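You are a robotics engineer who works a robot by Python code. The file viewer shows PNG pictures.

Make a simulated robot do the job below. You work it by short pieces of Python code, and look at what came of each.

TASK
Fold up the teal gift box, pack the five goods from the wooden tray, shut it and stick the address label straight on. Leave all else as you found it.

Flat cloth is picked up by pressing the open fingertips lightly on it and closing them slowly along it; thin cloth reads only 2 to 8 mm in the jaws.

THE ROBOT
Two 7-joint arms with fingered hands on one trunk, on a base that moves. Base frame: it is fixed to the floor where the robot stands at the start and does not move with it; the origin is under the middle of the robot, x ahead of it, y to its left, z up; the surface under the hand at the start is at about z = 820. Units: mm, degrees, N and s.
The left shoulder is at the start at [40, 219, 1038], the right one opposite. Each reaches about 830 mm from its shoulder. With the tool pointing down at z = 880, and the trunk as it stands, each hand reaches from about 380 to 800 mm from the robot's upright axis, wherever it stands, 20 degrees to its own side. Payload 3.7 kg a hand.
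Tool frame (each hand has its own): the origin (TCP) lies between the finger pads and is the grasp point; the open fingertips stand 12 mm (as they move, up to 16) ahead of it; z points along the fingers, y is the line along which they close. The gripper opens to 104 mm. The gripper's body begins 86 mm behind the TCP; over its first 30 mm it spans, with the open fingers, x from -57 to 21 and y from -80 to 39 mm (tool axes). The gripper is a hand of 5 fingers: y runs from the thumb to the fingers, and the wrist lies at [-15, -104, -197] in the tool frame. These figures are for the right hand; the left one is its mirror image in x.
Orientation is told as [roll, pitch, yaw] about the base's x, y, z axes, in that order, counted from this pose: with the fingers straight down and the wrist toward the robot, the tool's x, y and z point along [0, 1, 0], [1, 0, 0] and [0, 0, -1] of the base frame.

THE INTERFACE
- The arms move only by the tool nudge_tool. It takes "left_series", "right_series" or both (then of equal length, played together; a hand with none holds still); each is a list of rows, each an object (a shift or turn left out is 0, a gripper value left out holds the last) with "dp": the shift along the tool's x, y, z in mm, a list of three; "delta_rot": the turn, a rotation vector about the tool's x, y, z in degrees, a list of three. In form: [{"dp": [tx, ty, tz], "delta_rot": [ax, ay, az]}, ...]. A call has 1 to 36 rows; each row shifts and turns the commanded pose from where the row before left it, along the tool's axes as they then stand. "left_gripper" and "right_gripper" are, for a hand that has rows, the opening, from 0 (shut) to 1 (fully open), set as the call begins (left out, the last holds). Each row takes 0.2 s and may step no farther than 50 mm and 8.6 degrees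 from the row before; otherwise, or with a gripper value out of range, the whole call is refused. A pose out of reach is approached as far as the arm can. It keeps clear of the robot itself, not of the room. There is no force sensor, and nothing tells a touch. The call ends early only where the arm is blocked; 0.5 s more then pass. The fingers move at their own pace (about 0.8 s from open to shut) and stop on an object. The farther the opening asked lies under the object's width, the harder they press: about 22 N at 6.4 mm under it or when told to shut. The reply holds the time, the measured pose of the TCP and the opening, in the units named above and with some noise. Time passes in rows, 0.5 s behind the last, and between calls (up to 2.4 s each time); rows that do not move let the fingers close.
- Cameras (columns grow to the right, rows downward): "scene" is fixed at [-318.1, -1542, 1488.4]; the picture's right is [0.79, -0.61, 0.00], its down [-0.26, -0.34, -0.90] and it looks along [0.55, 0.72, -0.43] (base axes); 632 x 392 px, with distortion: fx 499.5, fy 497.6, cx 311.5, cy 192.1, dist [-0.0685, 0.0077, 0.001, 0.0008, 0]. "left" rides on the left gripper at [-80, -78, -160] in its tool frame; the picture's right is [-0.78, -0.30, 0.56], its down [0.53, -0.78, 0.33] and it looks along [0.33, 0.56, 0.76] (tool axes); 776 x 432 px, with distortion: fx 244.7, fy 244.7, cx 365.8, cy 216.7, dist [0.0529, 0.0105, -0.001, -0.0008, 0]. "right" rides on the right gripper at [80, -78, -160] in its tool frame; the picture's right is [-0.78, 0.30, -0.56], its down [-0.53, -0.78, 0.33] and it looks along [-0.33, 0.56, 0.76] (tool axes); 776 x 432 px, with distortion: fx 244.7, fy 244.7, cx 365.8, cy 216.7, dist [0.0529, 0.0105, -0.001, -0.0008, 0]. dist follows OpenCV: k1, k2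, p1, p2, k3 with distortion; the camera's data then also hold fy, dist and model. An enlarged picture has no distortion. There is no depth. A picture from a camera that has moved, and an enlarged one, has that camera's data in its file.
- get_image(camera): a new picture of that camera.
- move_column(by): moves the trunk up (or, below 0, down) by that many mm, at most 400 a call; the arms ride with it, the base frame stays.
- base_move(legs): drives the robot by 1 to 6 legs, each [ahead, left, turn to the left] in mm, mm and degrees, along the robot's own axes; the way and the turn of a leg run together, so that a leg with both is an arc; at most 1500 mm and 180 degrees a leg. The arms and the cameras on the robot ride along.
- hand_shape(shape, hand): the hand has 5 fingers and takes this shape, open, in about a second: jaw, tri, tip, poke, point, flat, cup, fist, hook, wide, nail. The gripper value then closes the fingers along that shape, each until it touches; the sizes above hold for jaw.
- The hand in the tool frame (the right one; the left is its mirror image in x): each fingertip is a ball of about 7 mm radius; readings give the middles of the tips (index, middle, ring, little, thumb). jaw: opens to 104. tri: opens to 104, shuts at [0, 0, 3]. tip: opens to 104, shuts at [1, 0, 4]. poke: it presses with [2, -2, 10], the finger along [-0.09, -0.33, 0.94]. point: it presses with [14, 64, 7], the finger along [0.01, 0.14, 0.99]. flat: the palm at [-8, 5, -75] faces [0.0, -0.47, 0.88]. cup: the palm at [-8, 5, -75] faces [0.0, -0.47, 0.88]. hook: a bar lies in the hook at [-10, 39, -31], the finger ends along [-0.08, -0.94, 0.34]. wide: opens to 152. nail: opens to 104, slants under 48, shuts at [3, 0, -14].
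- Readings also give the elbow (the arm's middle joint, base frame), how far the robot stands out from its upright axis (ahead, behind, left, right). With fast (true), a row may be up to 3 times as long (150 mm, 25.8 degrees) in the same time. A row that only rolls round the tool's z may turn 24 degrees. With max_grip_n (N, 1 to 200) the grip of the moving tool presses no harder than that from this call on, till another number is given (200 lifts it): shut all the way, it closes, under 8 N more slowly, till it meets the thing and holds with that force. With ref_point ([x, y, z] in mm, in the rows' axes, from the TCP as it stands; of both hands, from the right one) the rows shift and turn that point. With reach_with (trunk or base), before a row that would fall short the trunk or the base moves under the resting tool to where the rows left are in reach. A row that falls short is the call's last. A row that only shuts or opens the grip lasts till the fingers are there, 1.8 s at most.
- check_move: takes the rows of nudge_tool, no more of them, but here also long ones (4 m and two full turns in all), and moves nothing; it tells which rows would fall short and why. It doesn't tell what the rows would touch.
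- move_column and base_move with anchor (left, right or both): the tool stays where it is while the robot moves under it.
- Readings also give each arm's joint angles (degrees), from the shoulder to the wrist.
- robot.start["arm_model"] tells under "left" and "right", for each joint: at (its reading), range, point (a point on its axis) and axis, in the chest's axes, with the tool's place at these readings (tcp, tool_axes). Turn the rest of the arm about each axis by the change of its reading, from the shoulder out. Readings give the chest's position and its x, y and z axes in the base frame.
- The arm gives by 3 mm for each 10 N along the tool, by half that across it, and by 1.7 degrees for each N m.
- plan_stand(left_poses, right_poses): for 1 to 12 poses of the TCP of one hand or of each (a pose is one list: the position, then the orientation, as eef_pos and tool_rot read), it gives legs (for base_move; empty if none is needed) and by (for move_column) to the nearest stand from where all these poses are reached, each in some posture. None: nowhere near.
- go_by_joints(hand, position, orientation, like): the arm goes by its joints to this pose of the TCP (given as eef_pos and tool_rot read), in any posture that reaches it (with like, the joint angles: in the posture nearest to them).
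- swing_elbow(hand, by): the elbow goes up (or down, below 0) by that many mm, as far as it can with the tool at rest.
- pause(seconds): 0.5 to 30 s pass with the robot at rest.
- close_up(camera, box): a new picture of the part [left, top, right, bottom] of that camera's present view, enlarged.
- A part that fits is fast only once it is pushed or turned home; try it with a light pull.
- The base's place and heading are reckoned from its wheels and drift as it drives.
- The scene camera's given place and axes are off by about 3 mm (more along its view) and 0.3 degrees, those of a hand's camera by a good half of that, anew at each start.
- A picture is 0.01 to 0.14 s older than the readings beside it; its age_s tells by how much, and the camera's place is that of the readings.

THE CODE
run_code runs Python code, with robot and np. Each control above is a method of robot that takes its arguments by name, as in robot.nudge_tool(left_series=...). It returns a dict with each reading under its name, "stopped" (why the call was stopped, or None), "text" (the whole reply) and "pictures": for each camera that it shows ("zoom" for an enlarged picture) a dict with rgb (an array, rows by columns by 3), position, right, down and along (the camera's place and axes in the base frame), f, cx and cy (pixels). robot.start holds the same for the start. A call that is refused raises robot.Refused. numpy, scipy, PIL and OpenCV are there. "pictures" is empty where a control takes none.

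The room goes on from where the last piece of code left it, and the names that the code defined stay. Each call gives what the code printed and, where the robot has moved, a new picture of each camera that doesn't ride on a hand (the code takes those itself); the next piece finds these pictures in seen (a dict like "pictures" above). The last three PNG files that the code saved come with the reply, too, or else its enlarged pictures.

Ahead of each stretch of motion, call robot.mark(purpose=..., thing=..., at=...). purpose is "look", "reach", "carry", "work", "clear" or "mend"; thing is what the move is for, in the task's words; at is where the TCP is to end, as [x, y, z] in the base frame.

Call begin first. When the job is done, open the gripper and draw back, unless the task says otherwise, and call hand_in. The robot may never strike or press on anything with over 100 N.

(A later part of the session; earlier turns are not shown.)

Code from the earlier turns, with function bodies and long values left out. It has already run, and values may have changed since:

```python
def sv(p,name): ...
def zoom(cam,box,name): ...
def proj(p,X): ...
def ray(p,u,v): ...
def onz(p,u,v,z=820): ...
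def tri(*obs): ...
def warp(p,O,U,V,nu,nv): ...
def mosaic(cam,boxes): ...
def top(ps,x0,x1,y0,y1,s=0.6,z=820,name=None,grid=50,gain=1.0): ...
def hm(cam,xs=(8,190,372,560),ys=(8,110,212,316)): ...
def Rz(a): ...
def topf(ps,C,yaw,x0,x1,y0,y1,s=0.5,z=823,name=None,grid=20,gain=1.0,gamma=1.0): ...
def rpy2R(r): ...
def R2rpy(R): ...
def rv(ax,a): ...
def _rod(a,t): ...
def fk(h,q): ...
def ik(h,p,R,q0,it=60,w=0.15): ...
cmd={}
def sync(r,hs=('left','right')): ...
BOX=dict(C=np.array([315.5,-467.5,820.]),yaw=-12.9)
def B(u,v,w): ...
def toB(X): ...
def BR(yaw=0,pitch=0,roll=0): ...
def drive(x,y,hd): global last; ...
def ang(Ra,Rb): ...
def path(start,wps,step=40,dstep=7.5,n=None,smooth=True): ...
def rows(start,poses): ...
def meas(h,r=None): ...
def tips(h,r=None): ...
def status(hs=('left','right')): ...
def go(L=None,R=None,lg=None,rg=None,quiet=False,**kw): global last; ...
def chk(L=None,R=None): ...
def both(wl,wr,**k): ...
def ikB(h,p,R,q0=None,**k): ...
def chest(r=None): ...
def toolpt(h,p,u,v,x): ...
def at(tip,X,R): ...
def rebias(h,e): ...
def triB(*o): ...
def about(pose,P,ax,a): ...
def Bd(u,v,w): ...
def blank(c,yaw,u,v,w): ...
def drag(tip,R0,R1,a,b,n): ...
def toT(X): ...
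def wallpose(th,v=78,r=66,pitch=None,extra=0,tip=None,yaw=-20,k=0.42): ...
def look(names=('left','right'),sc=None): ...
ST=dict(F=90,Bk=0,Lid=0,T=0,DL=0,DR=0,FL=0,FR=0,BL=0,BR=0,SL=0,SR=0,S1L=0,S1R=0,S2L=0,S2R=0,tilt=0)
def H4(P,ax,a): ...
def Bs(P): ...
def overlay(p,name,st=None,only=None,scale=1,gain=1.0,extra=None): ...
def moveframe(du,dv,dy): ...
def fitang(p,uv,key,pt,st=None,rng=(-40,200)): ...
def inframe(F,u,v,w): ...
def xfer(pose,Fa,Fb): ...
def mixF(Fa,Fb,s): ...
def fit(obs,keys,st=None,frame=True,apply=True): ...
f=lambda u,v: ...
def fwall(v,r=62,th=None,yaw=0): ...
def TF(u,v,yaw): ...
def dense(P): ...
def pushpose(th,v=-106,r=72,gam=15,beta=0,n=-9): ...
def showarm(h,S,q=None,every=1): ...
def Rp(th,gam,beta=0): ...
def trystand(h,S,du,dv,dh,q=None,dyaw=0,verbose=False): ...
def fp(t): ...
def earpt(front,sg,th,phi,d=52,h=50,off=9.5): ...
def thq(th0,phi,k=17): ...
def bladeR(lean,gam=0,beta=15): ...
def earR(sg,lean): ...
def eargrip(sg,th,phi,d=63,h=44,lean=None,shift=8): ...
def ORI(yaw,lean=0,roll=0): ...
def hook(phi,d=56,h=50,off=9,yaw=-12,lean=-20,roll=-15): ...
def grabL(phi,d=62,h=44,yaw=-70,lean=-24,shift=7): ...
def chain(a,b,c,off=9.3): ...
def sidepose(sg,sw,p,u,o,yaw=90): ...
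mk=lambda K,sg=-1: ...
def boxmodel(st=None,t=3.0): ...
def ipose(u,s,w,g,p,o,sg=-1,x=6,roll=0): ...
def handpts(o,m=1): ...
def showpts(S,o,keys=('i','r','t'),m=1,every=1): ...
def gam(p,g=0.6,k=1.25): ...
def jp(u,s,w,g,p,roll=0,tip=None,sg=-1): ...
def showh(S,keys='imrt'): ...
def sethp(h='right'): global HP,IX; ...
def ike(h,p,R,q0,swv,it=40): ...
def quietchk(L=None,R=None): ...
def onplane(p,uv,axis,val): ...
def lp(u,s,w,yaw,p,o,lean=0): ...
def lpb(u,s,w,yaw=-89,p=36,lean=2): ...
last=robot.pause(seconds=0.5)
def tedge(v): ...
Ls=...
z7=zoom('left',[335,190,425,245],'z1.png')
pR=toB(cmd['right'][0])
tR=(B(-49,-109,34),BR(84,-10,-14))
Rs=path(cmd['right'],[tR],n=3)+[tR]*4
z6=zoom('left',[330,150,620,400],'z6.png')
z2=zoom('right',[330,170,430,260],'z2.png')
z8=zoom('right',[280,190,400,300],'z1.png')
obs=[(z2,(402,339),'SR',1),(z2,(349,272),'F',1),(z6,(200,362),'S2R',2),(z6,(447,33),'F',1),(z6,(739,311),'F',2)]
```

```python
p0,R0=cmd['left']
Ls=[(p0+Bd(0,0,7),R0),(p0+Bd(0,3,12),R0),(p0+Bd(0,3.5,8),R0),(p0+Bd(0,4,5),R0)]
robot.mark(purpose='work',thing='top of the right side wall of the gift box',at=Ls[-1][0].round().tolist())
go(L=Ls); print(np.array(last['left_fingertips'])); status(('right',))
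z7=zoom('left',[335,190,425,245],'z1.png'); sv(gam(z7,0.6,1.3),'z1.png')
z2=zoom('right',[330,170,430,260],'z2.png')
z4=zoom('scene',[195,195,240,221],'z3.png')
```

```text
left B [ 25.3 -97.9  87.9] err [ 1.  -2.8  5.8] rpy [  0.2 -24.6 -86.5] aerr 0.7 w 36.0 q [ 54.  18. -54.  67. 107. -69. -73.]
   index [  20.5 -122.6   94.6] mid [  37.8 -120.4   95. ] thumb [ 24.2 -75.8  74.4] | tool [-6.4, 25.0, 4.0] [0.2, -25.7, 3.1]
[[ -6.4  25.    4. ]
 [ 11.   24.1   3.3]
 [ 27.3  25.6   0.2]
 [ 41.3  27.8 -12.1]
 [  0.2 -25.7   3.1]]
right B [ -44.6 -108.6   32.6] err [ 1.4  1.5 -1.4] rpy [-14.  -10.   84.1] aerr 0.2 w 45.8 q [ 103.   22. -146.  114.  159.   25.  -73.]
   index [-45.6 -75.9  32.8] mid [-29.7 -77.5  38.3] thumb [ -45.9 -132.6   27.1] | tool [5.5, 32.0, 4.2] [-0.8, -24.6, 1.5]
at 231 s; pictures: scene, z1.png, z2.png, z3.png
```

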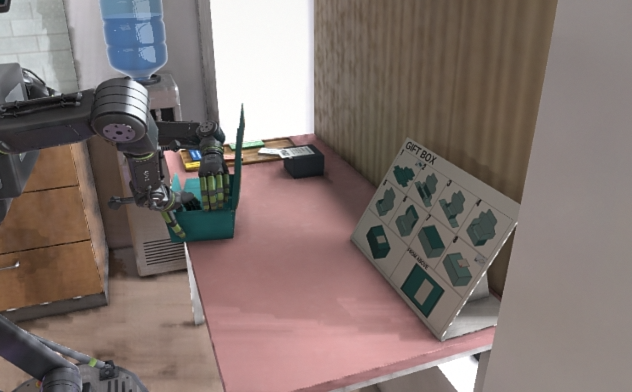

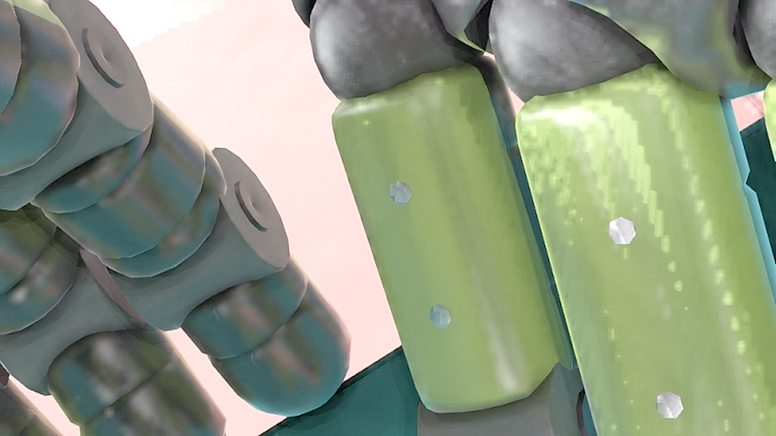

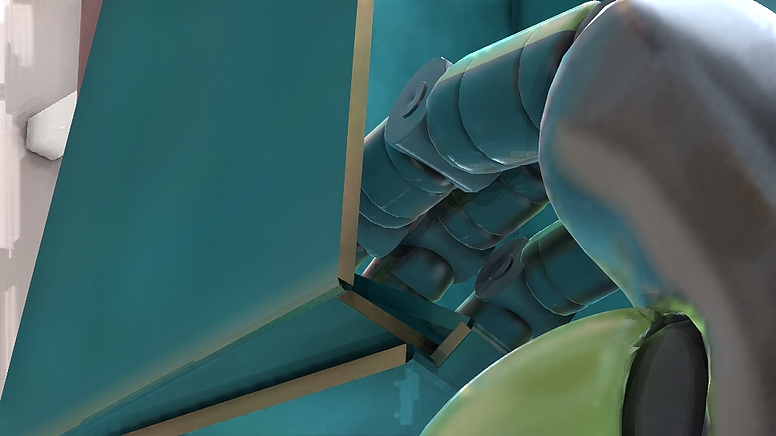

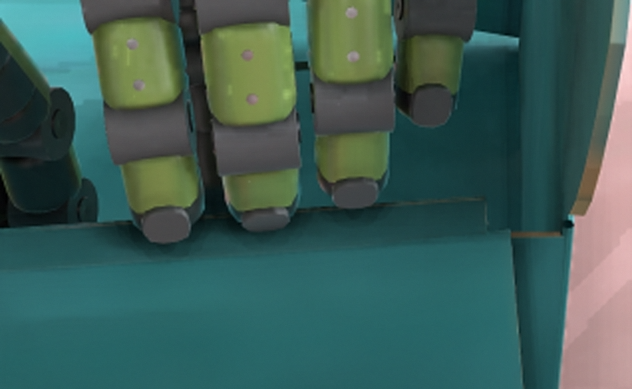

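```python
p0,R0=cmd['left']
Ls=[(p0+Bd(0,1.5,-4),R0),(p0+Bd(0,3,-8),R0),(p0+Bd(0,4.5,-11),R0)]
go(L=Ls); print(np.array(last['left_fingertips'])); status(('right',))
z7=zoom('left',[335,190,425,245],'z1.png'); sv(gam(z7,0.6,1.3),'z1.png')
z2=zoom('right',[330,170,430,260],'z2.png')
z4=zoom('scene',[195,195,240,221],'z3.png')
```

```text
left B [ 26.6 -93.6  85.1] err [ 2.3 -3.  14. ] rpy [  0.9 -25.8 -86.7] aerr 2.0 w 38.1 q [ 53.  18. -53.  65. 108. -69. -75.]
   index [  22.1 -120.7   92.9] mid [  39.1 -119.7   93.5] thumb [ 25.6 -71.8  71.1] | tool [-6.2, 27.5, 4.5] [0.2, -25.7, 3.1]
[[ -6.2  27.5   4.5]
 [ 10.9  27.8   4.3]
 [ 27.3  25.6   0.2]
 [ 41.3  27.8 -12.1]
 [  0.2 -25.7   3.1]]
right B [ -45.  -108.5   32.8] err [ 1.   1.6 -1.2] rpy [-14.1 -10.   84.1] aerr 0.3 w 46.0 q [ 103.   22. -146.  113.  159.   25.  -73.]
   index [-46.  -75.8  33. ] mid [-30.1 -77.4  38.5] thumb [ -46.4 -132.5   27.3] | tool [5.5, 32.0, 4.2] [-0.8, -24.6, 1.5]
at 232 s; pictures: scene, z1.png, z2.png, z3.png
```

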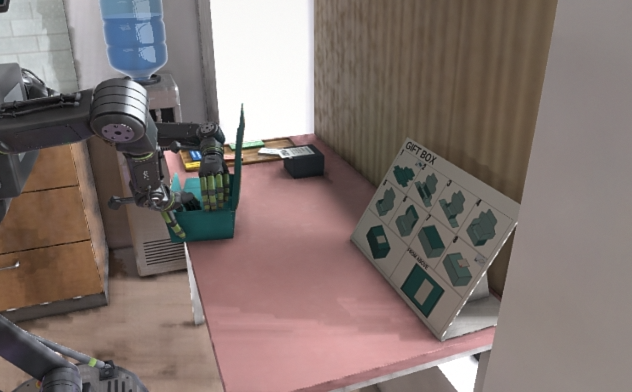

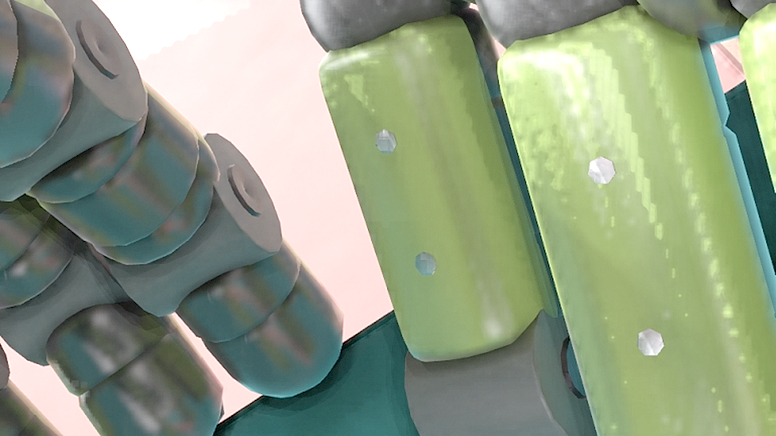

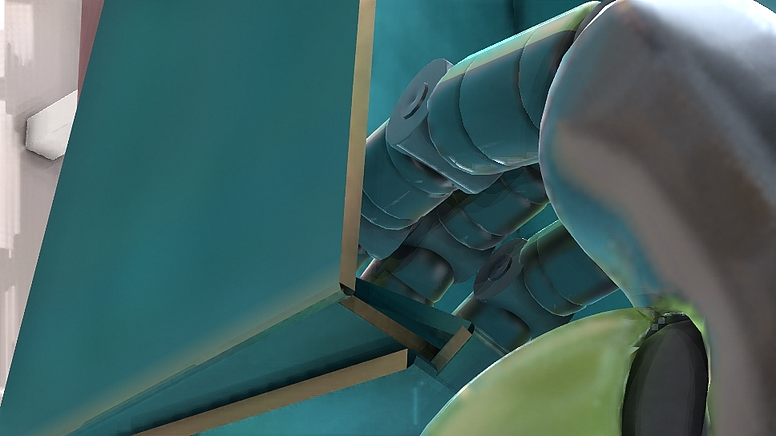

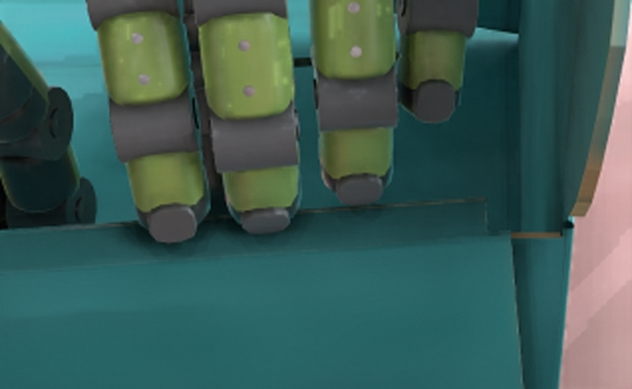

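```python
p0,R0=cmd['left']
Ls=[(p0+Bd(0,1.5,-3.5),R0),(p0+Bd(0,2.5,-7),R0)]
go(L=Ls); print(np.array(last['left_fingertips'])); status(('right',))
z7=zoom('left',[335,190,425,245],'z1.png'); sv(gam(z7,0.6,1.3),'z1.png')
z2=zoom('right',[330,170,430,260],'z2.png')
z4=zoom('scene',[195,195,240,221],'z3.png')
```

```text
left B [ 25.9 -92.4  85.5] err [ 1.6 -4.3 21.4] rpy [  1.1 -26.8 -87.3] aerr 3.0 w 36.6 q [ 53.  18. -52.  64. 109. -70. -77.]
   index [  20.8 -118.3   93.9] mid [  37.9 -119.7   94.4] thumb [ 25.2 -70.9  71.1] | tool [-6.4, 26.7, 3.9] [0.2, -25.7, 3.1]
[[ -6.4  26.7   3.9]
 [ 10.6  28.9   4.8]
 [ 27.3  25.6   0.2]
 [ 41.3  27.8 -12.1]
 [  0.2 -25.7   3.1]]
right B [ -45.3 -108.5   32.9] err [ 0.8  1.6 -1.1] rpy [-14.2  -9.8  84.2] aerr 0.3 w 45.2 q [ 103.   22. -146.  113.  159.   25.  -73.]
   index [-46.3 -75.8  33. ] mid [-30.4 -77.4  38.5] thumb [ -46.5 -132.6   27.5] | tool [5.5, 32.0, 4.2] [-0.8, -24.6, 1.5]
at 233 s; pictures: scene, z1.png, z2.png, z3.png
```

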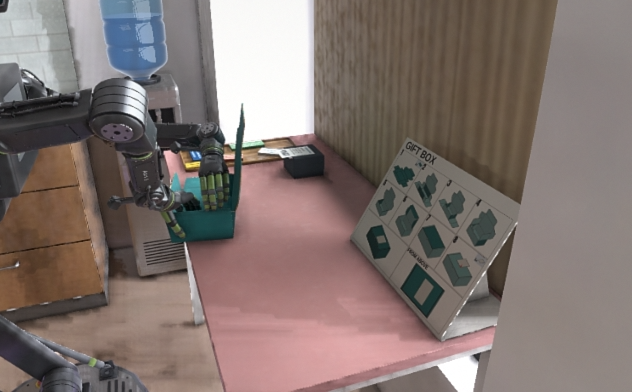

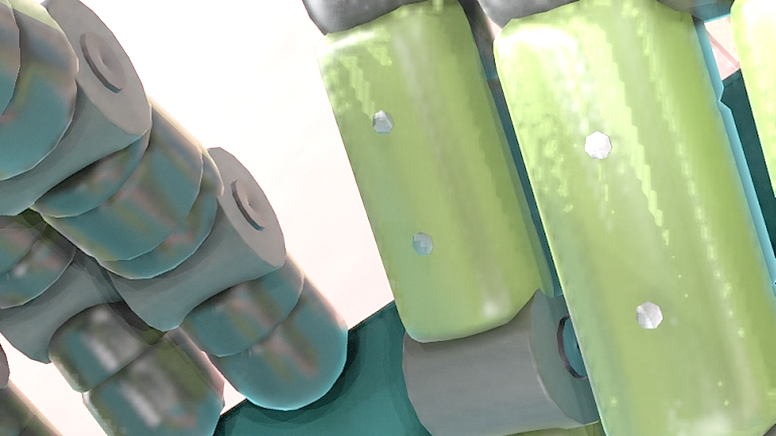

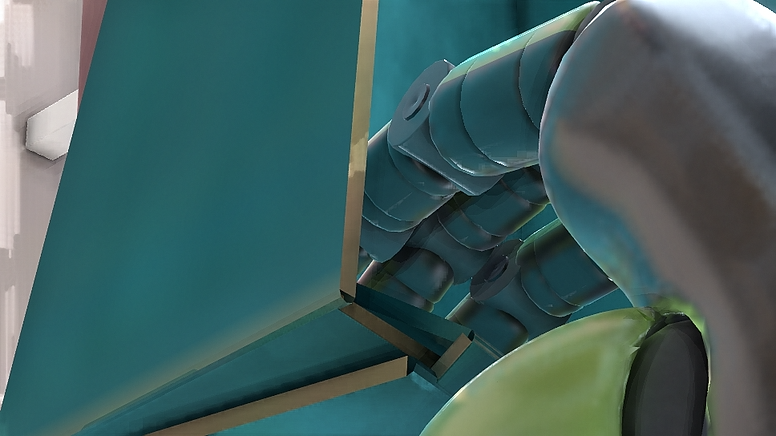

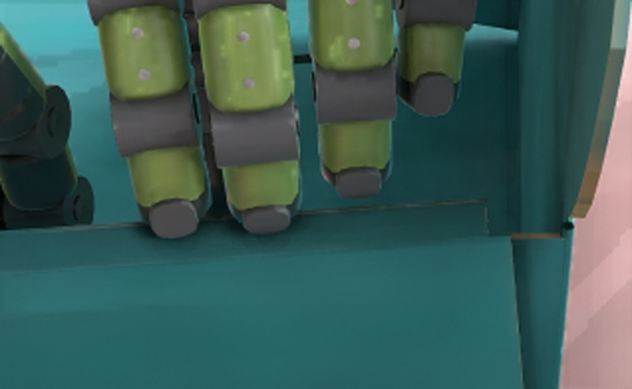

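```python
go(R=[cmd['right']]*2,rg=0.56); status(('left',)); print(np.array(last['left_fingertips']),np.array(last['right_fingertips']))
z7=zoom('left',[335,190,425,245],'z1.png'); sv(gam(z7,0.6,1.3),'z1.png')
z2=zoom('right',[330,170,430,260],'z2.png')
z4=zoom('scene',[195,195,240,221],'z3.png')
```

```text
right B [ -43.9 -108.4   34.5] err [2.1 1.7 0.5] rpy [-14.2  -9.8  84.2] aerr 0.3 w 57.4 q [ 103.   21. -146.  113.  159.   25.  -73.]
   index [-45.  -71.   34.9] mid [-27.7 -74.3  40.9] thumb [ -46.4 -143.8   25.9] | tool [6.2, 36.7, 4.6] [-0.5, -36.4, 2.6]
left B [ 25.3 -94.1  87.1] err [ 0.9 -6.  23. ] rpy [  1.  -26.9 -87.4] aerr 3.1 w 33.8 q [ 53.  18. -52.  64. 109. -70. -77.]
   index [  20.5 -117.1   94.7] mid [  39.1 -119.6   95.9] thumb [ 24.6 -72.6  72.7] | tool [-5.9, 23.8, 3.4] [0.2, -25.7, 3.1]
[[ -5.9  23.8   3.4]
 [ 12.6  27.3   4.2]
 [ 27.3  25.6   0.2]
 [ 41.3  27.8 -12.1]
 [  0.2 -25.7   3.1]] [[  6.2  36.7   4.6]
 [-12.3  36.2   2.9]
 [-28.   37.5   1.1]
 [-41.8  38.6 -12. ]
 [ -0.5 -36.4   2.6]]
at 235 s; pictures: scene, z1.png, z2.png, z3.png
```

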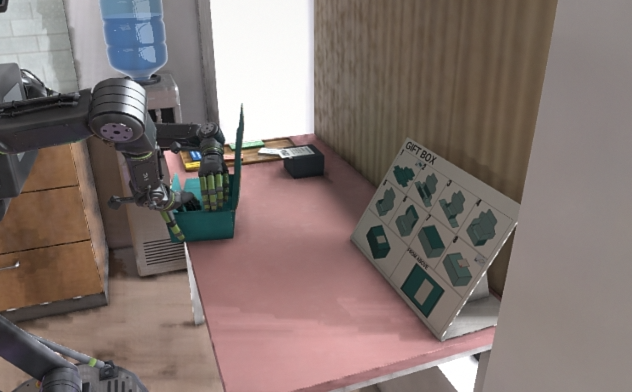

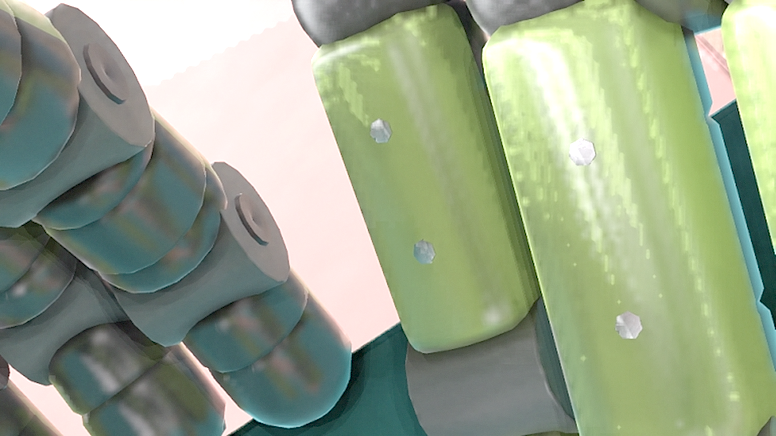

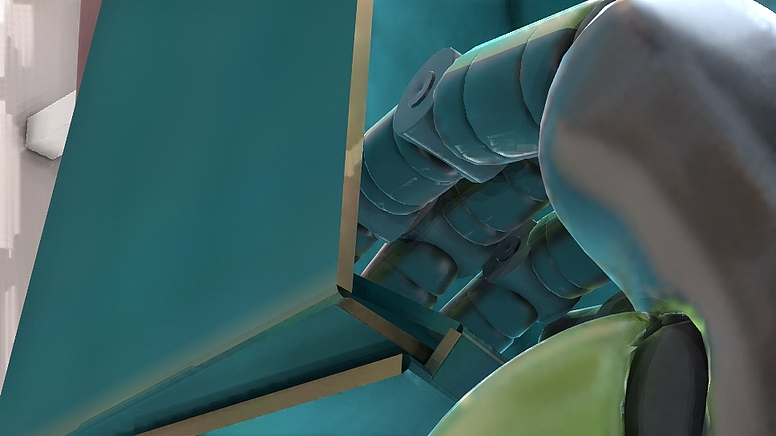

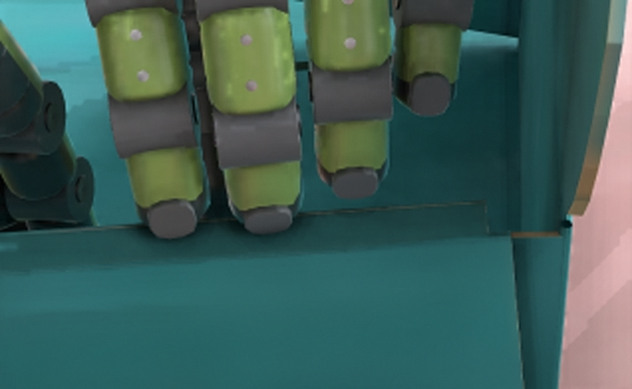

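```python
c=proj(robot.get_image(camera='right')['pictures']['right'],B(-76,-122,84)); print(c)
z9=zoom('right',[int(c[0])-28,int(c[1])-18,int(c[0])+24,int(c[1])+12],'z1.png'); sv(gam(z9,0.6,1.2),'z1.png')
```

```text
[387.5 241.1]
at 235 s; pictures: z1.png
```

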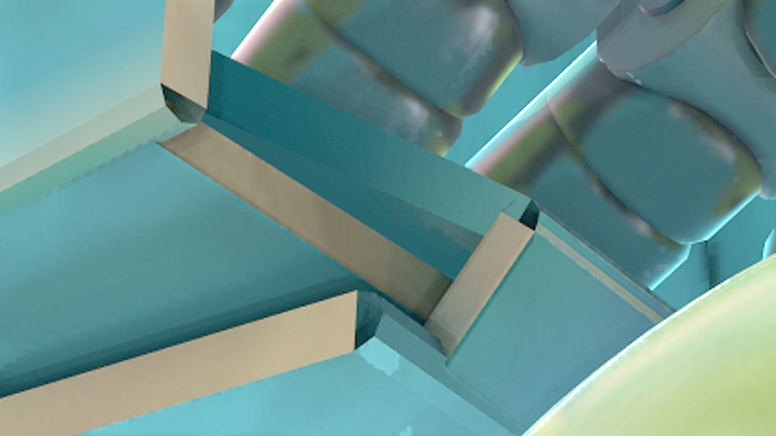

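```python
for n,uv,u in [('wall in top',(357,291),-80.5),('wall out top',(356,349),-80.5),('wall in low',(0,397),-80.5),('strip in bot',(426,325),-76),('strip out bot',(447,363),-76),('strip in top',(503,213),-76),('strip out top',(534,231),-76),('panel face top',(531,200),-76),('panel out top',(539,206),-76),('panel edge',(213,50),-75)]:
    print(n,onplane(z9,uv,0,u).round(1))
for uv in [(204,124),(160,143),(453,280),(420,318)]:
    print(uv,[onplane(z9,uv,2,w).round(1) for w in (80,82)])
overlay(gam(z9,0.6,1.2),'z2.png',only=['S1R','SR','F','FR','S2R'])
```

```text
wall in top [ -80.5 -125.8   84.3]
wall out top [ -80.5 -128.4   84.5]
wall in low [ -80.5 -125.3   66.4]
strip in bot [ -76.  -124.9   84.3]
strip out bot [ -76.  -126.9   85.4]
strip in top [ -76.  -120.9   87.7]
strip out top [ -76.  -122.2   89.1]
panel face top [ -76.  -120.7   89. ]
panel out top [ -76.  -121.1   89.3]
panel edge [ -75.  -106.4   71.1]
(204, 124) [array([ -85.2, -119.5,   80. ]), array([ -87.5, -121.5,   82. ])]
(160, 143) [array([ -87.6, -121.8,   80. ]), array([ -89.8, -123.7,   82. ])]
(453, 280) [array([ -68.6, -117.5,   80. ]), array([ -71.3, -119.6,   82. ])]
(420, 318) [array([ -70.7, -120.5,   80. ]), array([ -73.4, -122.5,   82. ])]
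at 235 s; pictures: z2.png
```

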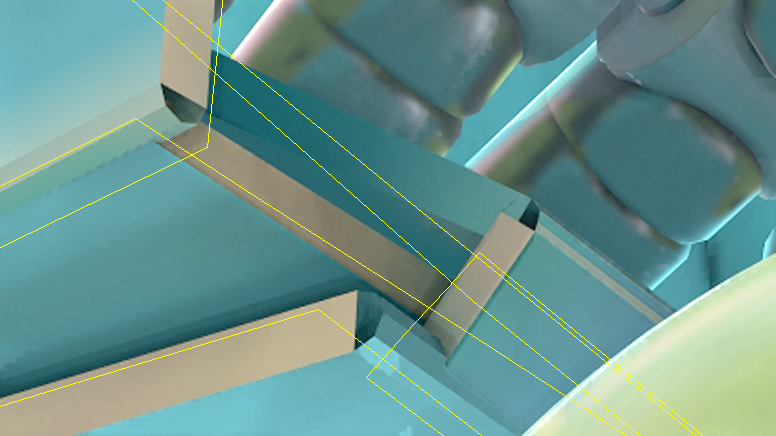

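```python
p0,R0=cmd['right']
Rs=[(p0+Bd(0,-3,-2.5),R0),(p0+Bd(0,-6,-4.8),R0),(p0+Bd(0,-9.5,-7),R0)]
print(quietchk(R=Rs))
robot.mark(purpose='work',thing='right inner wall of the gift box',at=Rs[-1][0].round().tolist())
go(R=Rs); status(('left',)); print(np.array(last['left_fingertips'])[:3],np.array(last['right_fingertips'])[:3])
def sect():
    c=proj(robot.get_image(camera='right')['pictures']['right'],B(-76,-122,84))
    z=zoom('right',[int(c[0])-28,int(c[1])-18,int(c[0])+24,int(c[1])+12],'z1.png'); sv(gam(z,0.6,1.2),'z1.png'); return z
z9=sect()
z6=zoom('left',[330,150,620,400],'z2.png'); sv(gam(z6,0.6,1.3),'z2.png')
z4=zoom('scene',[195,195,240,221],'z3.png')
```

```text
every row is in reach
right B [ -43.5 -118.    28. ] err [2.5 1.7 1. ] rpy [-14.6 -10.3  84.4] aerr 0.7 w 58.8 q [ 102.   24. -146.  113.  157.   25.  -73.]
   index [-45.  -79.6  29.3] mid [-28.5 -81.6  33.5] thumb [ -45.8 -153.3   19.1] | tool [6.5, 37.6, 4.0] [-0.5, -36.4, 2.6]
left B [ 25.5 -94.3  86.8] err [ 1.2 -6.2 22.7] rpy [  1.  -26.8 -87.3] aerr 2.9 w 35.4 q [ 53.  18. -53.  64. 109. -70. -77.]
   index [  20.8 -117.3   94.4] mid [  37.4 -118.4   95.3] thumb [ 24.8 -72.7  72.4] | tool [-5.9, 23.8, 3.4] [0.2, -25.7, 3.1]
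[[-5.9 23.8  3.4]
 [10.7 25.9  3.7]
 [27.3 25.6  0.2]] [[  6.5  37.6   4. ]
 [-10.7  38.    4.1]
 [-28.3  38.   -0.4]]
at 236 s; pictures: scene, z1.png, z2.png, z3.png
```

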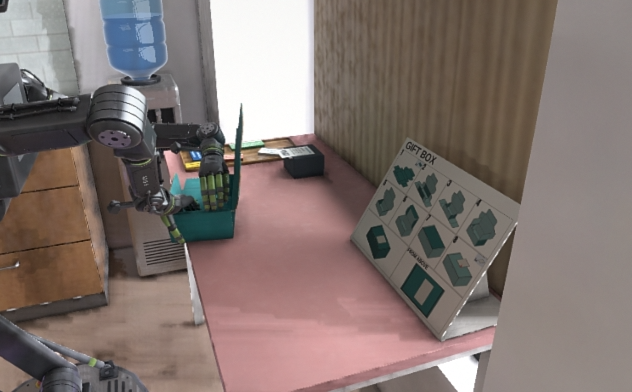

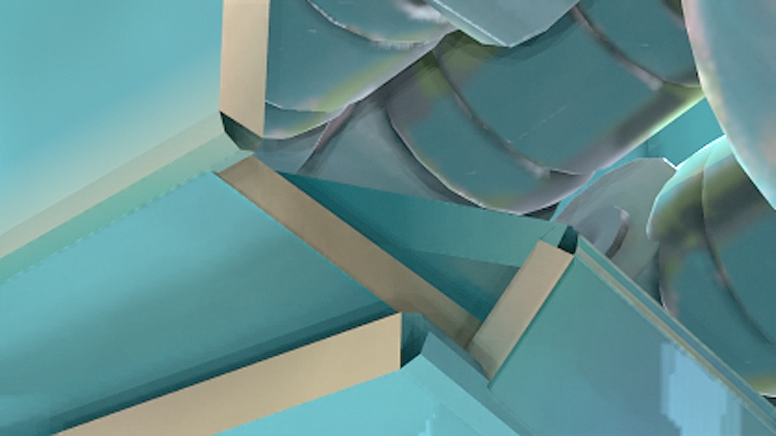

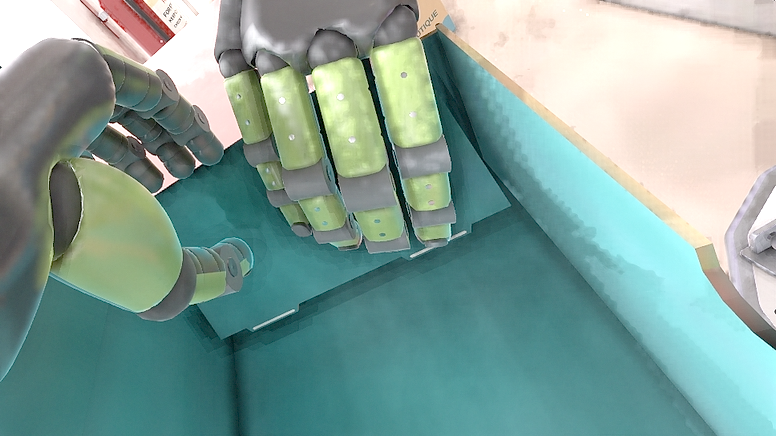

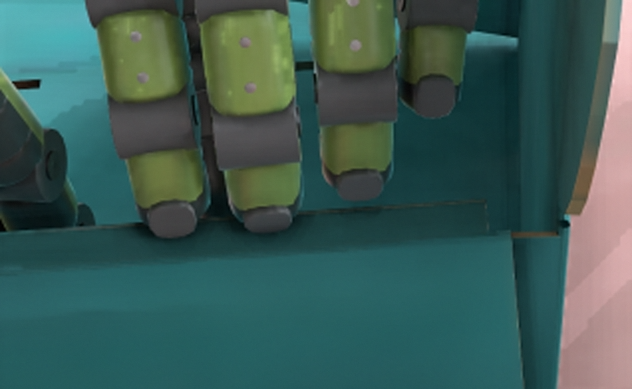

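```python
for n,uv,u in [('wall in top',(402,313),-80.5),('wall out top',(401,369),-80.5),('wall in low',(58,433),-80.5),('strip in bot',(469,345),-76),('strip out bot',(490,381),-76),('strip in top',(540,240),-76),('strip out top',(574,255),-76),('panel face top',(569,227),-76),('panel edge',(285,173),-75)]:
    print(n,onplane(z9,uv,0,u).round(1))
fit([(z6,(222,339),'S2R',2),(z6,(511,206),'S2R',1),(z6,(440,27),'F',1),(z6,(694,247),'F',2)],['F','S2R'],st=dict(S1R=50),apply=False)
```

```text
wall in top [ -80.5 -127.7   86. ]
wall out top [ -80.5 -130.2   86.1]
wall in low [ -80.5 -127.4   69.6]
strip in bot [ -76.  -126.3   86. ]
strip out bot [ -76.  -128.4   87. ]
strip in top [ -76.  -122.5   89.1]
strip out top [ -76.  -123.9   90.7]
panel face top [ -76.  -122.4   90.4]
panel edge [ -75.  -113.    75.8]
frame [-1.6  0.6  2. ] {'F': np.float64(81.4), 'S2R': np.float64(97.4)} res mm [-0.2 -0.4  0.1  0.4 -1.  -0.8  0.5  0.3]
at 236 s; pictures: none, as the robot has not moved
```

```python
p0,R0=cmd['right']
Rs=[(p0+Bd(0,-0.3*i,-0.4*i),R0) for i in range(1,9)]
robot.mark(purpose='work',thing='right inner wall of the gift box',at=Rs[-1][0].round().tolist())
go(R=Rs,rg=0.0,max_grip_n=200); status(('left',)); print(np.array(last['left_fingertips'])[:3],np.array(last['right_fingertips']))
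z9=sect()
z6=zoom('left',[330,150,620,400],'z2.png'); sv(gam(z6,0.6,1.3),'z2.png')
z4=zoom('scene',[195,195,240,221],'z3.png')
```

```text
right B [ -43.7 -120.7   26.3] err [2.3 1.3 2.5] rpy [-14.4 -10.1  84.5] aerr 0.4 w 41.0 q [ 102.   24. -146.  113.  156.   24.  -73.]
   index [-45.1 -87.4  27.4] mid [-29.1 -87.4  31.4] thumb [ -44.7 -133.7   23.7] | tool [5.6, 32.7, 3.4] [-0.2, -13.3, 0.3]
left B [ 24.6 -98.1  84.2] err [  0.3 -10.   20.1] rpy [  1.5 -26.7 -87.6] aerr 3.0 w 36.4 q [ 53.  18. -53.  64. 108. -69. -77.]
   index [  19.7 -125.1   92.1] mid [  37.5 -120.9   94.1] thumb [ 24.  -76.5  69.9] | tool [-6.2, 27.5, 4.8] [0.2, -25.7, 3.1]
[[-6.2 27.5  4.8]
 [11.8 25.3  1.9]
 [27.3 25.6  0.2]] [[  5.6  32.7   3.4]
 [-10.8  34.9   3.8]
 [-28.4  34.9   0.3]
 [-41.3  36.4 -11.1]
 [ -0.2 -13.3   0.3]]
at 240 s; pictures: scene, z1.png, z2.png, z3.png
```

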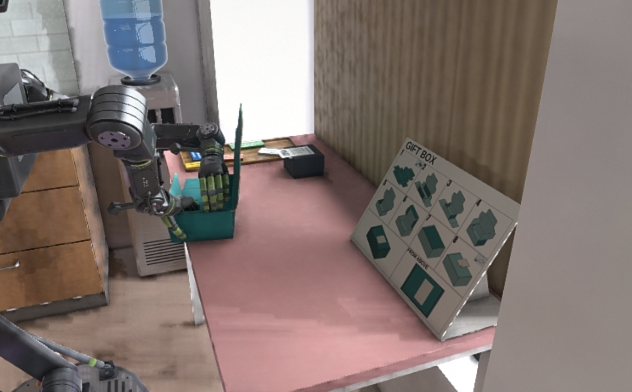

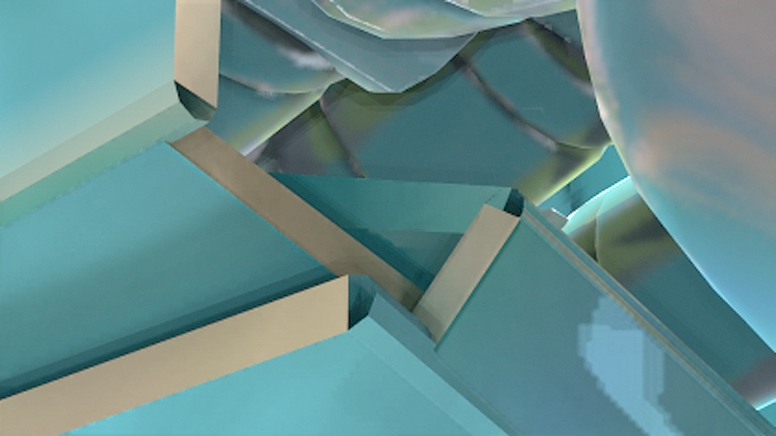

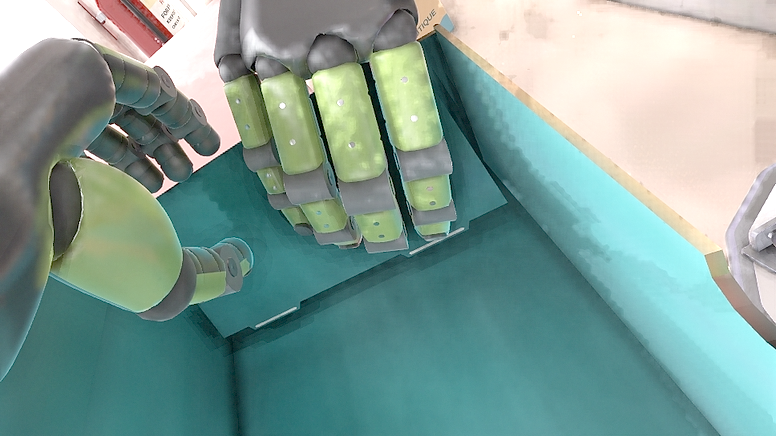

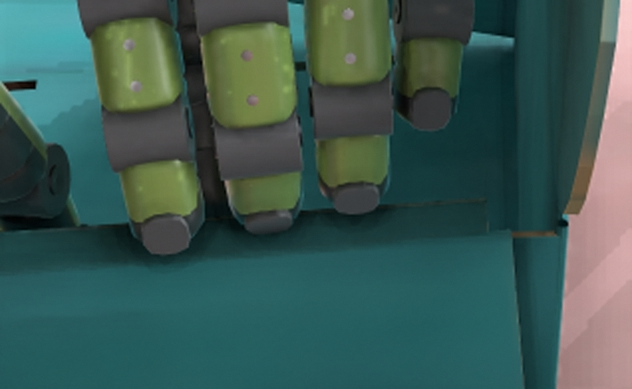

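```python
last=robot.pause(seconds=0.5)
for h in ('left','right'):
    q=np.array(last[h+'_joint angles']); p,R,pts,axs=fk(h,q)
    C=np.array(last['chest position']); A=np.array(last['chest axes']).T
    pw=C+A@p; Rw=A@R
    print(h,'fk',toB(pw),R2rpy(Rz(-BOX['yaw'])@Rw),'meas',toB(meas(h)[0]),R2rpy(Rz(-BOX['yaw'])@meas(h)[1]),'cmd',toB(cmd[h][0]),R2rpy(Rz(-BOX['yaw'])@cmd[h][1]))
    tip=pw+Rw@np.array([0,26,8.])
    for i in range(7):
        r=tip-(C+A@pts[i]); a=A@axs[i]
        print('  j',i+1,'lever for Fz',round(float(np.cross(r,[0,0,1])@a)),'for Fv',round(float(np.cross(r,Bd(0,1,0))@a)))
status(); print(np.array(last['left_fingertips']),np.array(last['right_fingertips']))
print(robot.start['arm_model']['left'])
```

```text
left fk [ 25.4 -94.4  87.6] [  1.7 -26.9 -87.5] meas [ 25.6 -97.   86.4] [  1.4 -26.7 -87.5] cmd [ 24.3 -88.1  64.1] [  0.  -24.  -86.6]
  j 1 lever for Fz 459 for Fv 66
  j 2 lever for Fz -167 for Fv 579
  j 3 lever for Fz 347 for Fv 92
  j 4 lever for Fz 238 for Fv -231
  j 5 lever for Fz 195 for Fv -116
  j 6 lever for Fz 48 for Fv -28
  j 7 lever for Fz 13 for Fv -8
right fk [ -43.5 -118.7   27.9] [-14.6 -10.   84.5] meas [ -43.8 -120.7   26.3] [-14.5 -10.1  84.5] cmd [ -46.  -122.    23.8] [-14.  -10.   84.4]
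  j 1 lever for Fz 401 for Fv 80
  j 2 lever for Fz 42 for Fv -268
  j 3 lever for Fz 346 for Fv 415
  j 4 lever for Fz -13 for Fv 40
  j 5 lever for Fz -52 for Fv -63
  j 6 lever for Fz 94 for Fv 31
  j 7 lever for Fz 6 for Fv 13
left B [ 25.6 -97.   86.4] err [ 1.2 -9.  22.3] rpy [  1.4 -26.7 -87.5] aerr 3.0 w 36.4 q [ 53.  18. -53.  65. 108. -69. -77.]
   index [  20.7 -122.3   94.1] mid [  38.6 -119.3   94.5] thumb [ 24.9 -75.5  72.1] | tool [-6.1, 25.8, 4.2] [0.2, -25.7, 3.1]
right B [ -43.8 -120.7   26.3] err [2.2 1.3 2.5] rpy [-14.5 -10.1  84.5] aerr 0.5 w 41.0 q [ 102.   24. -146.  113.  156.   24.  -73.]
   index [-45.2 -87.4  27.4] mid [-29.2 -87.4  31.5] thumb [ -44.8 -133.7   23.7] | tool [5.6, 32.7, 3.4] [-0.2, -13.3, 0.3]
[[ -6.1  25.8   4.2]
 [ 12.   24.    3.3]
 [ 27.3  25.6   0.2]
 [ 41.3  27.8 -12.1]
 [  0.2 -25.7   3.1]] [[  5.6  32.7   3.4]
 [-10.8  34.9   3.8]
 [-28.4  34.9   0.3]
 [-41.3  36.4 -11.1]
 [ -0.2 -13.3   0.3]]
{'at': [106.34, 3.91, -69.58, 73.63, 64.47, -101.05, 63.54], 'range': [[-66.0, 170.0], [-23.0, 147.0], [-147.0, 147.0], [2.0, 144.0], [-164.0, 164.0], [-115.0, 115.0], [-172.0, 172.0]], 'point': [[39.0, 153.2, 0.3], [39.0, 221.7, 0.1], [130.1, 228.2, 26.9], [341.8, 224.9, 96.5], [382.4, 149.3, 139.2], [429.0, -25.3, 222.8], [462.1, -25.4, 178.9]], 'axis': [[0.0, -1.0, 0.0024], [-0.2823, 0.0023, 0.9593], [-0.9571, -0.0689, -0.2814], [0.2874, -0.3503, -0.8915], [-0.2341, 0.8768, -0.42], [-0.7142, -0.4482, -0.5376], [-0.6025, 0.0028, 0.7981]], 'slides': [False, False, False, False, False, False, False], 'tcp': [533.6, -41.0, 25.7], 'tool_axes': [[-0.0007, 1.0, -0.004], [1.0, 0.0007, 0.0009], [0.0009, -0.004, -1.0]]}
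at 240 s; pictures: scene
```

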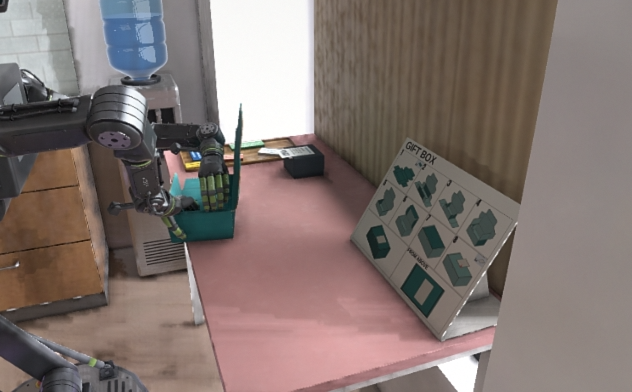

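```python
ref=onplane(z9,(348,274),0,-80.5); print('wall corner',ref, onplane(z9,(0,398),0,-80.5))
for n,uv,dv in [('ear out root',(168,143),0.4),('ear out far',(335,276),0.3),('ear in root',(206,127),3.2),('ear in far',(427,292),3.1),('ear root low',(0,228),0.4)]:
    print(n,(onplane(z9,uv,1,ref[1]+dv)-ref).round(1))
for n,uv,u in [('strip in bot',(413,312),-76),('strip in top',(483,204),-76),('strip out bot',(437,344),-76),('strip out top',(521,217),-76)]:
    print(n,(onplane(z9,uv,0,u)-ref).round(1))
z3=zoom('scene',[220,196,250,236],'z3.png'); sv(gam(z3,0.7,1.2),'z3.png')
z8=zoom('right',[280,170,420,300],'z1.png'); sv(gam(z8,0.6,1.2),'z1.png')
P=look(('left',)); sv(gam(P['left'],0.6,1.2),'left.png')
```

```text
wall corner [ -80.5 -125.4   83.6] [ -80.5 -125.1   66.6]
ear out root [-9.7  0.4 -1.6]
ear out far [ 0.2  0.3 -0.7]
ear in root [-7.   3.2 -1.9]
ear in far [ 5.9  3.1 -0.3]
ear root low [ -8.9   0.4 -10.1]
strip in bot [4.5 1.1 0. ]
strip in top [4.5 5.2 3.2]
strip out bot [ 4.5 -0.9  1.2]
strip out top [4.5 3.8 4.9]
at 240 s; pictures: z3.png, z1.png, left.png
```

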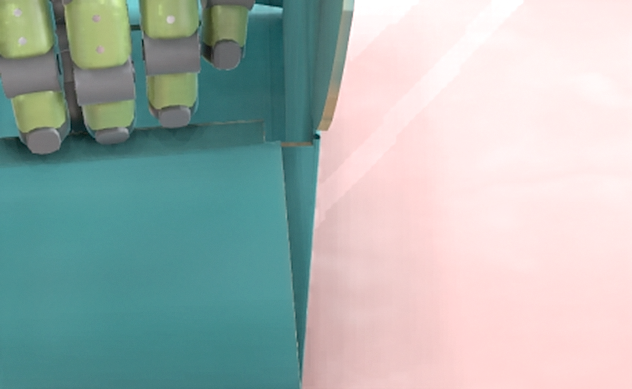

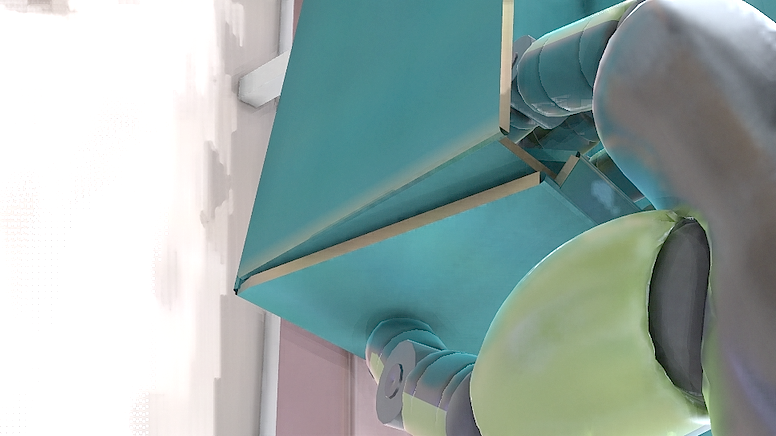

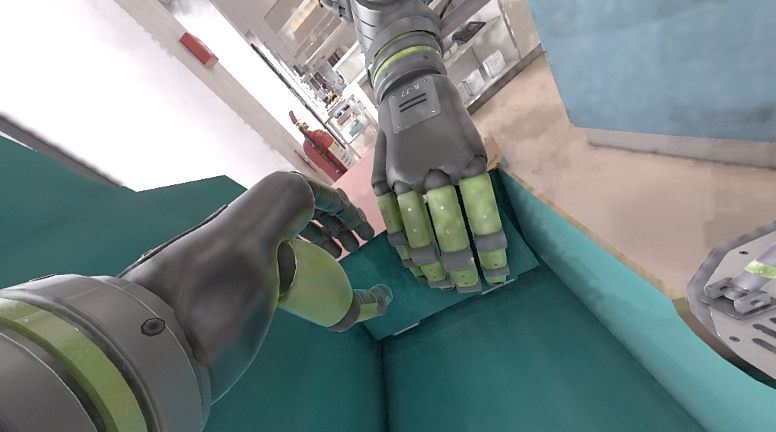

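```python
ST.update(F=82,Bk=83,S1R=52,S2R=100,SR=90,FR=91,BR=91)
TH=np.array([-0.1,-59,2.5])
def thb(phi,yaw,d=55,h=55,off=10,p=30,dw=0): return at(TH,B(*(earpt(1,1,ST['F'],phi,d=d,h=h,off=off)+[0,0,dw])),BR(yaw,-p))
p0,R0=cmd['left']
L0=[(p0+Bd(0,-2,14),R0),(p0+Bd(0,-2,28),R0),(p0+Bd(-3,8,50),R0)]
pre=thb(0,-45,off=20,dw=45)
L1=path(L0[-1],[(B(5,-20,150),BR(-80,-28)),(B(-40,90,150),BR(-58,-30)),pre],step=45)
arc=[thb(0,-45,off=18,dw=20),thb(0,-45,off=13)]+[thb(a,max(-90,-45-0.55*a)) for a in range(12,157,12)]
print(len(L1),quietchk(L=L0+L1+arc))
showpts(L1+arc,1.0,keys=('i','l','t','cam','wr'),m=-1,every=2)
```

```text
7 every row is in reach
0 ('i', [14, -101, 164]) ('l', [62, -88, 181]) ('t', [7, 6, 111]) ('cam', [-84, 84, 250]) ('wr', [6, 135, 271])
2 ('i', [1, -31, 175]) ('l', [45, -8, 192]) ('t', [-26, 71, 119]) ('cam', [-131, 135, 253]) ('wr', [-54, 203, 273])
4 ('i', [-16, 40, 176]) ('l', [21, 73, 193]) ('t', [-65, 131, 117]) ('cam', [-184, 172, 250]) ('wr', [-125, 257, 269])
6 ('i', [-38, 101, 156]) ('l', [-9, 141, 173]) ('t', [-107, 178, 97]) ('cam', [-232, 190, 229]) ('wr', [-194, 286, 248])
8 ('i', [-31, 101, 112]) ('l', [-2, 141, 129]) ('t', [-100, 178, 53]) ('cam', [-225, 190, 185]) ('wr', [-187, 286, 204])
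10 ('i', [-24, 86, 116]) ('l', [13, 119, 132]) ('t', [-74, 177, 57]) ('cam', [-193, 218, 189]) ('wr', [-134, 303, 208])
12 ('i', [-26, 68, 119]) ('l', [18, 91, 135]) ('t', [-53, 167, 60]) ('cam', [-160, 234, 192]) ('wr', [-83, 303, 211])
14 ('i', [-34, 46, 121]) ('l', [14, 59, 137]) ('t', [-38, 150, 62]) ('cam', [-127, 239, 194]) ('wr', [-36, 289, 213])
16 ('i', [-37, 24, 122]) ('l', [12, 32, 138]) ('t', [-31, 127, 63]) ('cam', [-111, 224, 195]) ('wr', [-16, 265, 214])
18 ('i', [-40, 1, 121]) ('l', [9, 9, 138]) ('t', [-34, 104, 62]) ('cam', [-114, 201, 195]) ('wr', [-19, 242, 214])
20 ('i', [-53, -19, 120]) ('l', [-4, -10, 136]) ('t', [-47, 84, 61]) ('cam', [-127, 182, 193]) ('wr', [-32, 223, 212])
21 ('i', [-61, -26, 118]) ('l', [-12, -18, 135]) ('t', [-55, 77, 59]) ('cam', [-135, 174, 192]) ('wr', [-40, 215, 211])
at 240 s; pictures: scene
```

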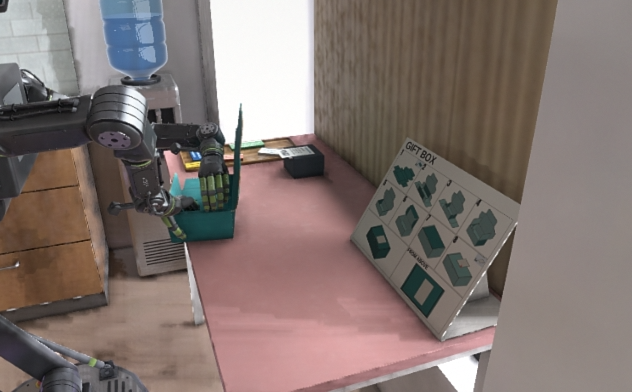

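```python
robot.mark(purpose='reach',thing='left front ear of the gift box',at=pre[0].round().tolist())
go(L=L0+L1[:1],quiet=True)
go(L=L1[1:],lg=1.0); status(('right',))
P=look(('left',)); overlay(gam(P['left'],0.7,1.2),'left.png',scale=1.5,only=['F','FL','BL','Bk','SL','base','S2R','S1L','S2L'])
z9=sect()
z3=zoom('scene',[155,165,265,245],'z3.png')
```

```text
left B [-72.  139.8 129. ] err [-0.9 -2.5 -0.8] rpy [ -0.1 -30.3 -45. ] aerr 0.3 w 102.0 q [ 18.  67. -29. 107. 119. -36. -60.]
   index [-39.2  98.6 156.5] mid [-27.6 109.9 155. ] thumb [-108.2  176.    97.7] | tool [-5.9, 59.1, 2.7] [0.0, -60.0, 1.2]
right B [ -43.  -120.2   26.2] err [3.1 1.8 2.4] rpy [-14.5 -10.   84.3] aerr 0.5 w 40.0 q [ 102.   24. -146.  113.  156.   25.  -73.]
   index [-44.5 -87.4  26.2] mid [-27.8 -88.8  30.9] thumb [ -44.9 -132.1   22.6] | tool [6.1, 32.0, 4.3] [1.1, -12.5, 1.2]
at 244 s; pictures: scene, left.png, z1.png, z3.png
```

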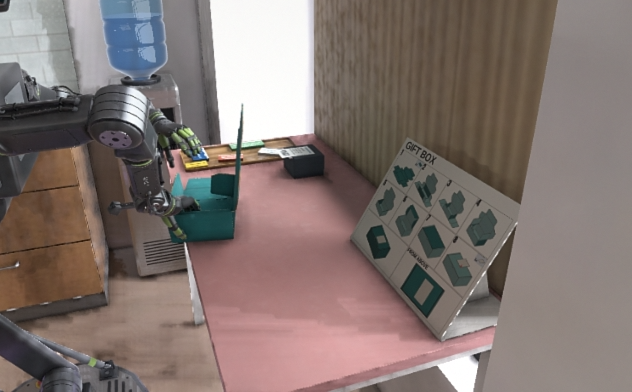

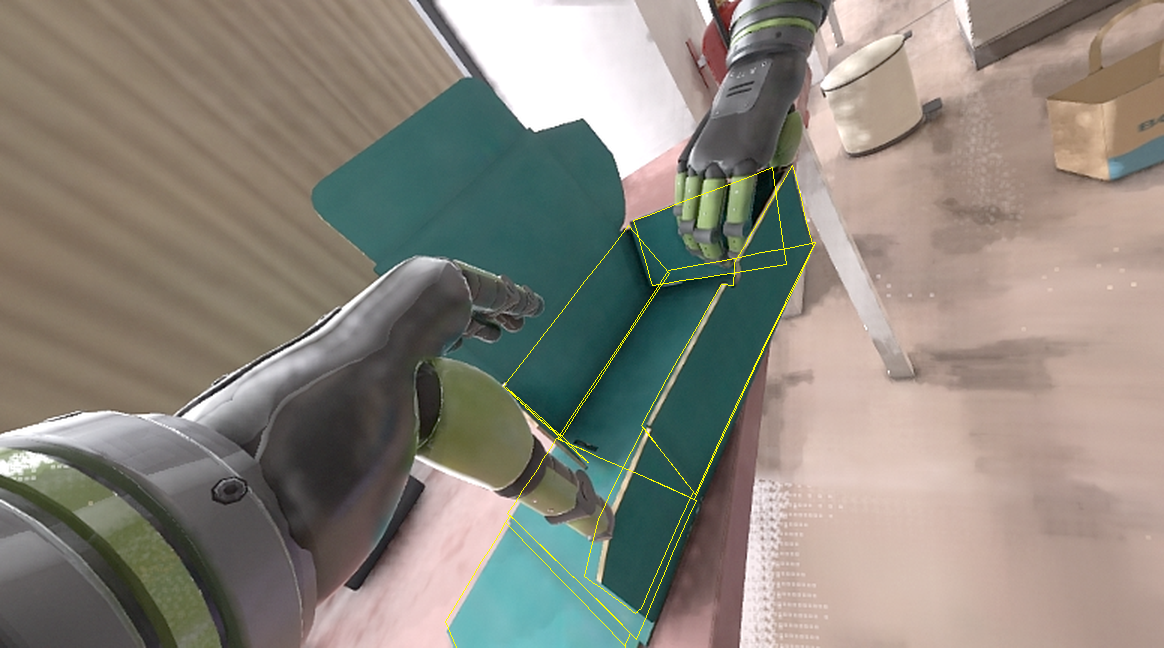

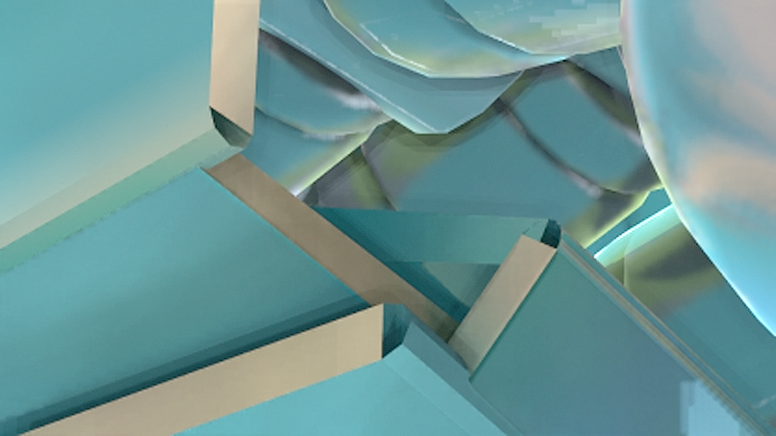

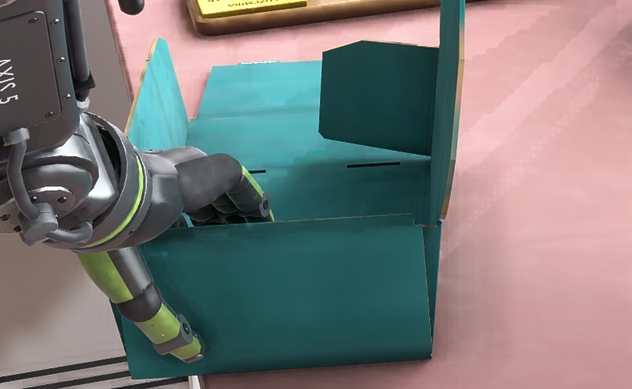

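```python
robot.mark(purpose='work',thing='left front ear of the gift box',at=thb(96,-90)[0].round().tolist())
arc1=[thb(0,-45,off=22,dw=22),thb(0,-45,off=18,dw=3),thb(3,-47)]+[thb(a,max(-90,-45-0.55*a)) for a in range(12,97,12)]
go(L=arc1); status(('right',))
P=look(('left',)); overlay(gam(P['left'],0.7,1.2),'left.png',st=dict(FL=96),scale=1.5,only=['F','FL','BL','Bk','SL','base','S2R','S1L','S2L'])
z3=zoom('scene',[155,165,265,245],'z3.png')
```

```text
left B [-31.3  75.7  95. ] err [ 0.1 -1.1 -0.4] rpy [ -0.2 -30.  -89.2] aerr 0.7 w 98.9 q [ 48.  36. -43.  65. 119. -88. -88.]
   index [-36.4  23.1 122.2] mid [-20.2  23.2 120.7] thumb [-33.2 127.9  63.5] | tool [-5.9, 59.1, 2.7] [-1.2, -60.9, 1.2]
right B [ -40.1 -121.1   25.9] err [5.9 0.9 2.1] rpy [-14.4 -10.1  83.3] aerr 1.2 w 39.3 q [ 102.   24. -146.  113.  157.   26.  -73.]
   index [-39.5 -88.   26.7] mid [-25.3 -91.8  31.2] thumb [ -44.7 -132.1   21.7] | tool [4.4, 32.5, 4.0] [3.7, -12.0, 1.2]
at 247 s; pictures: scene, left.png, z3.png
```

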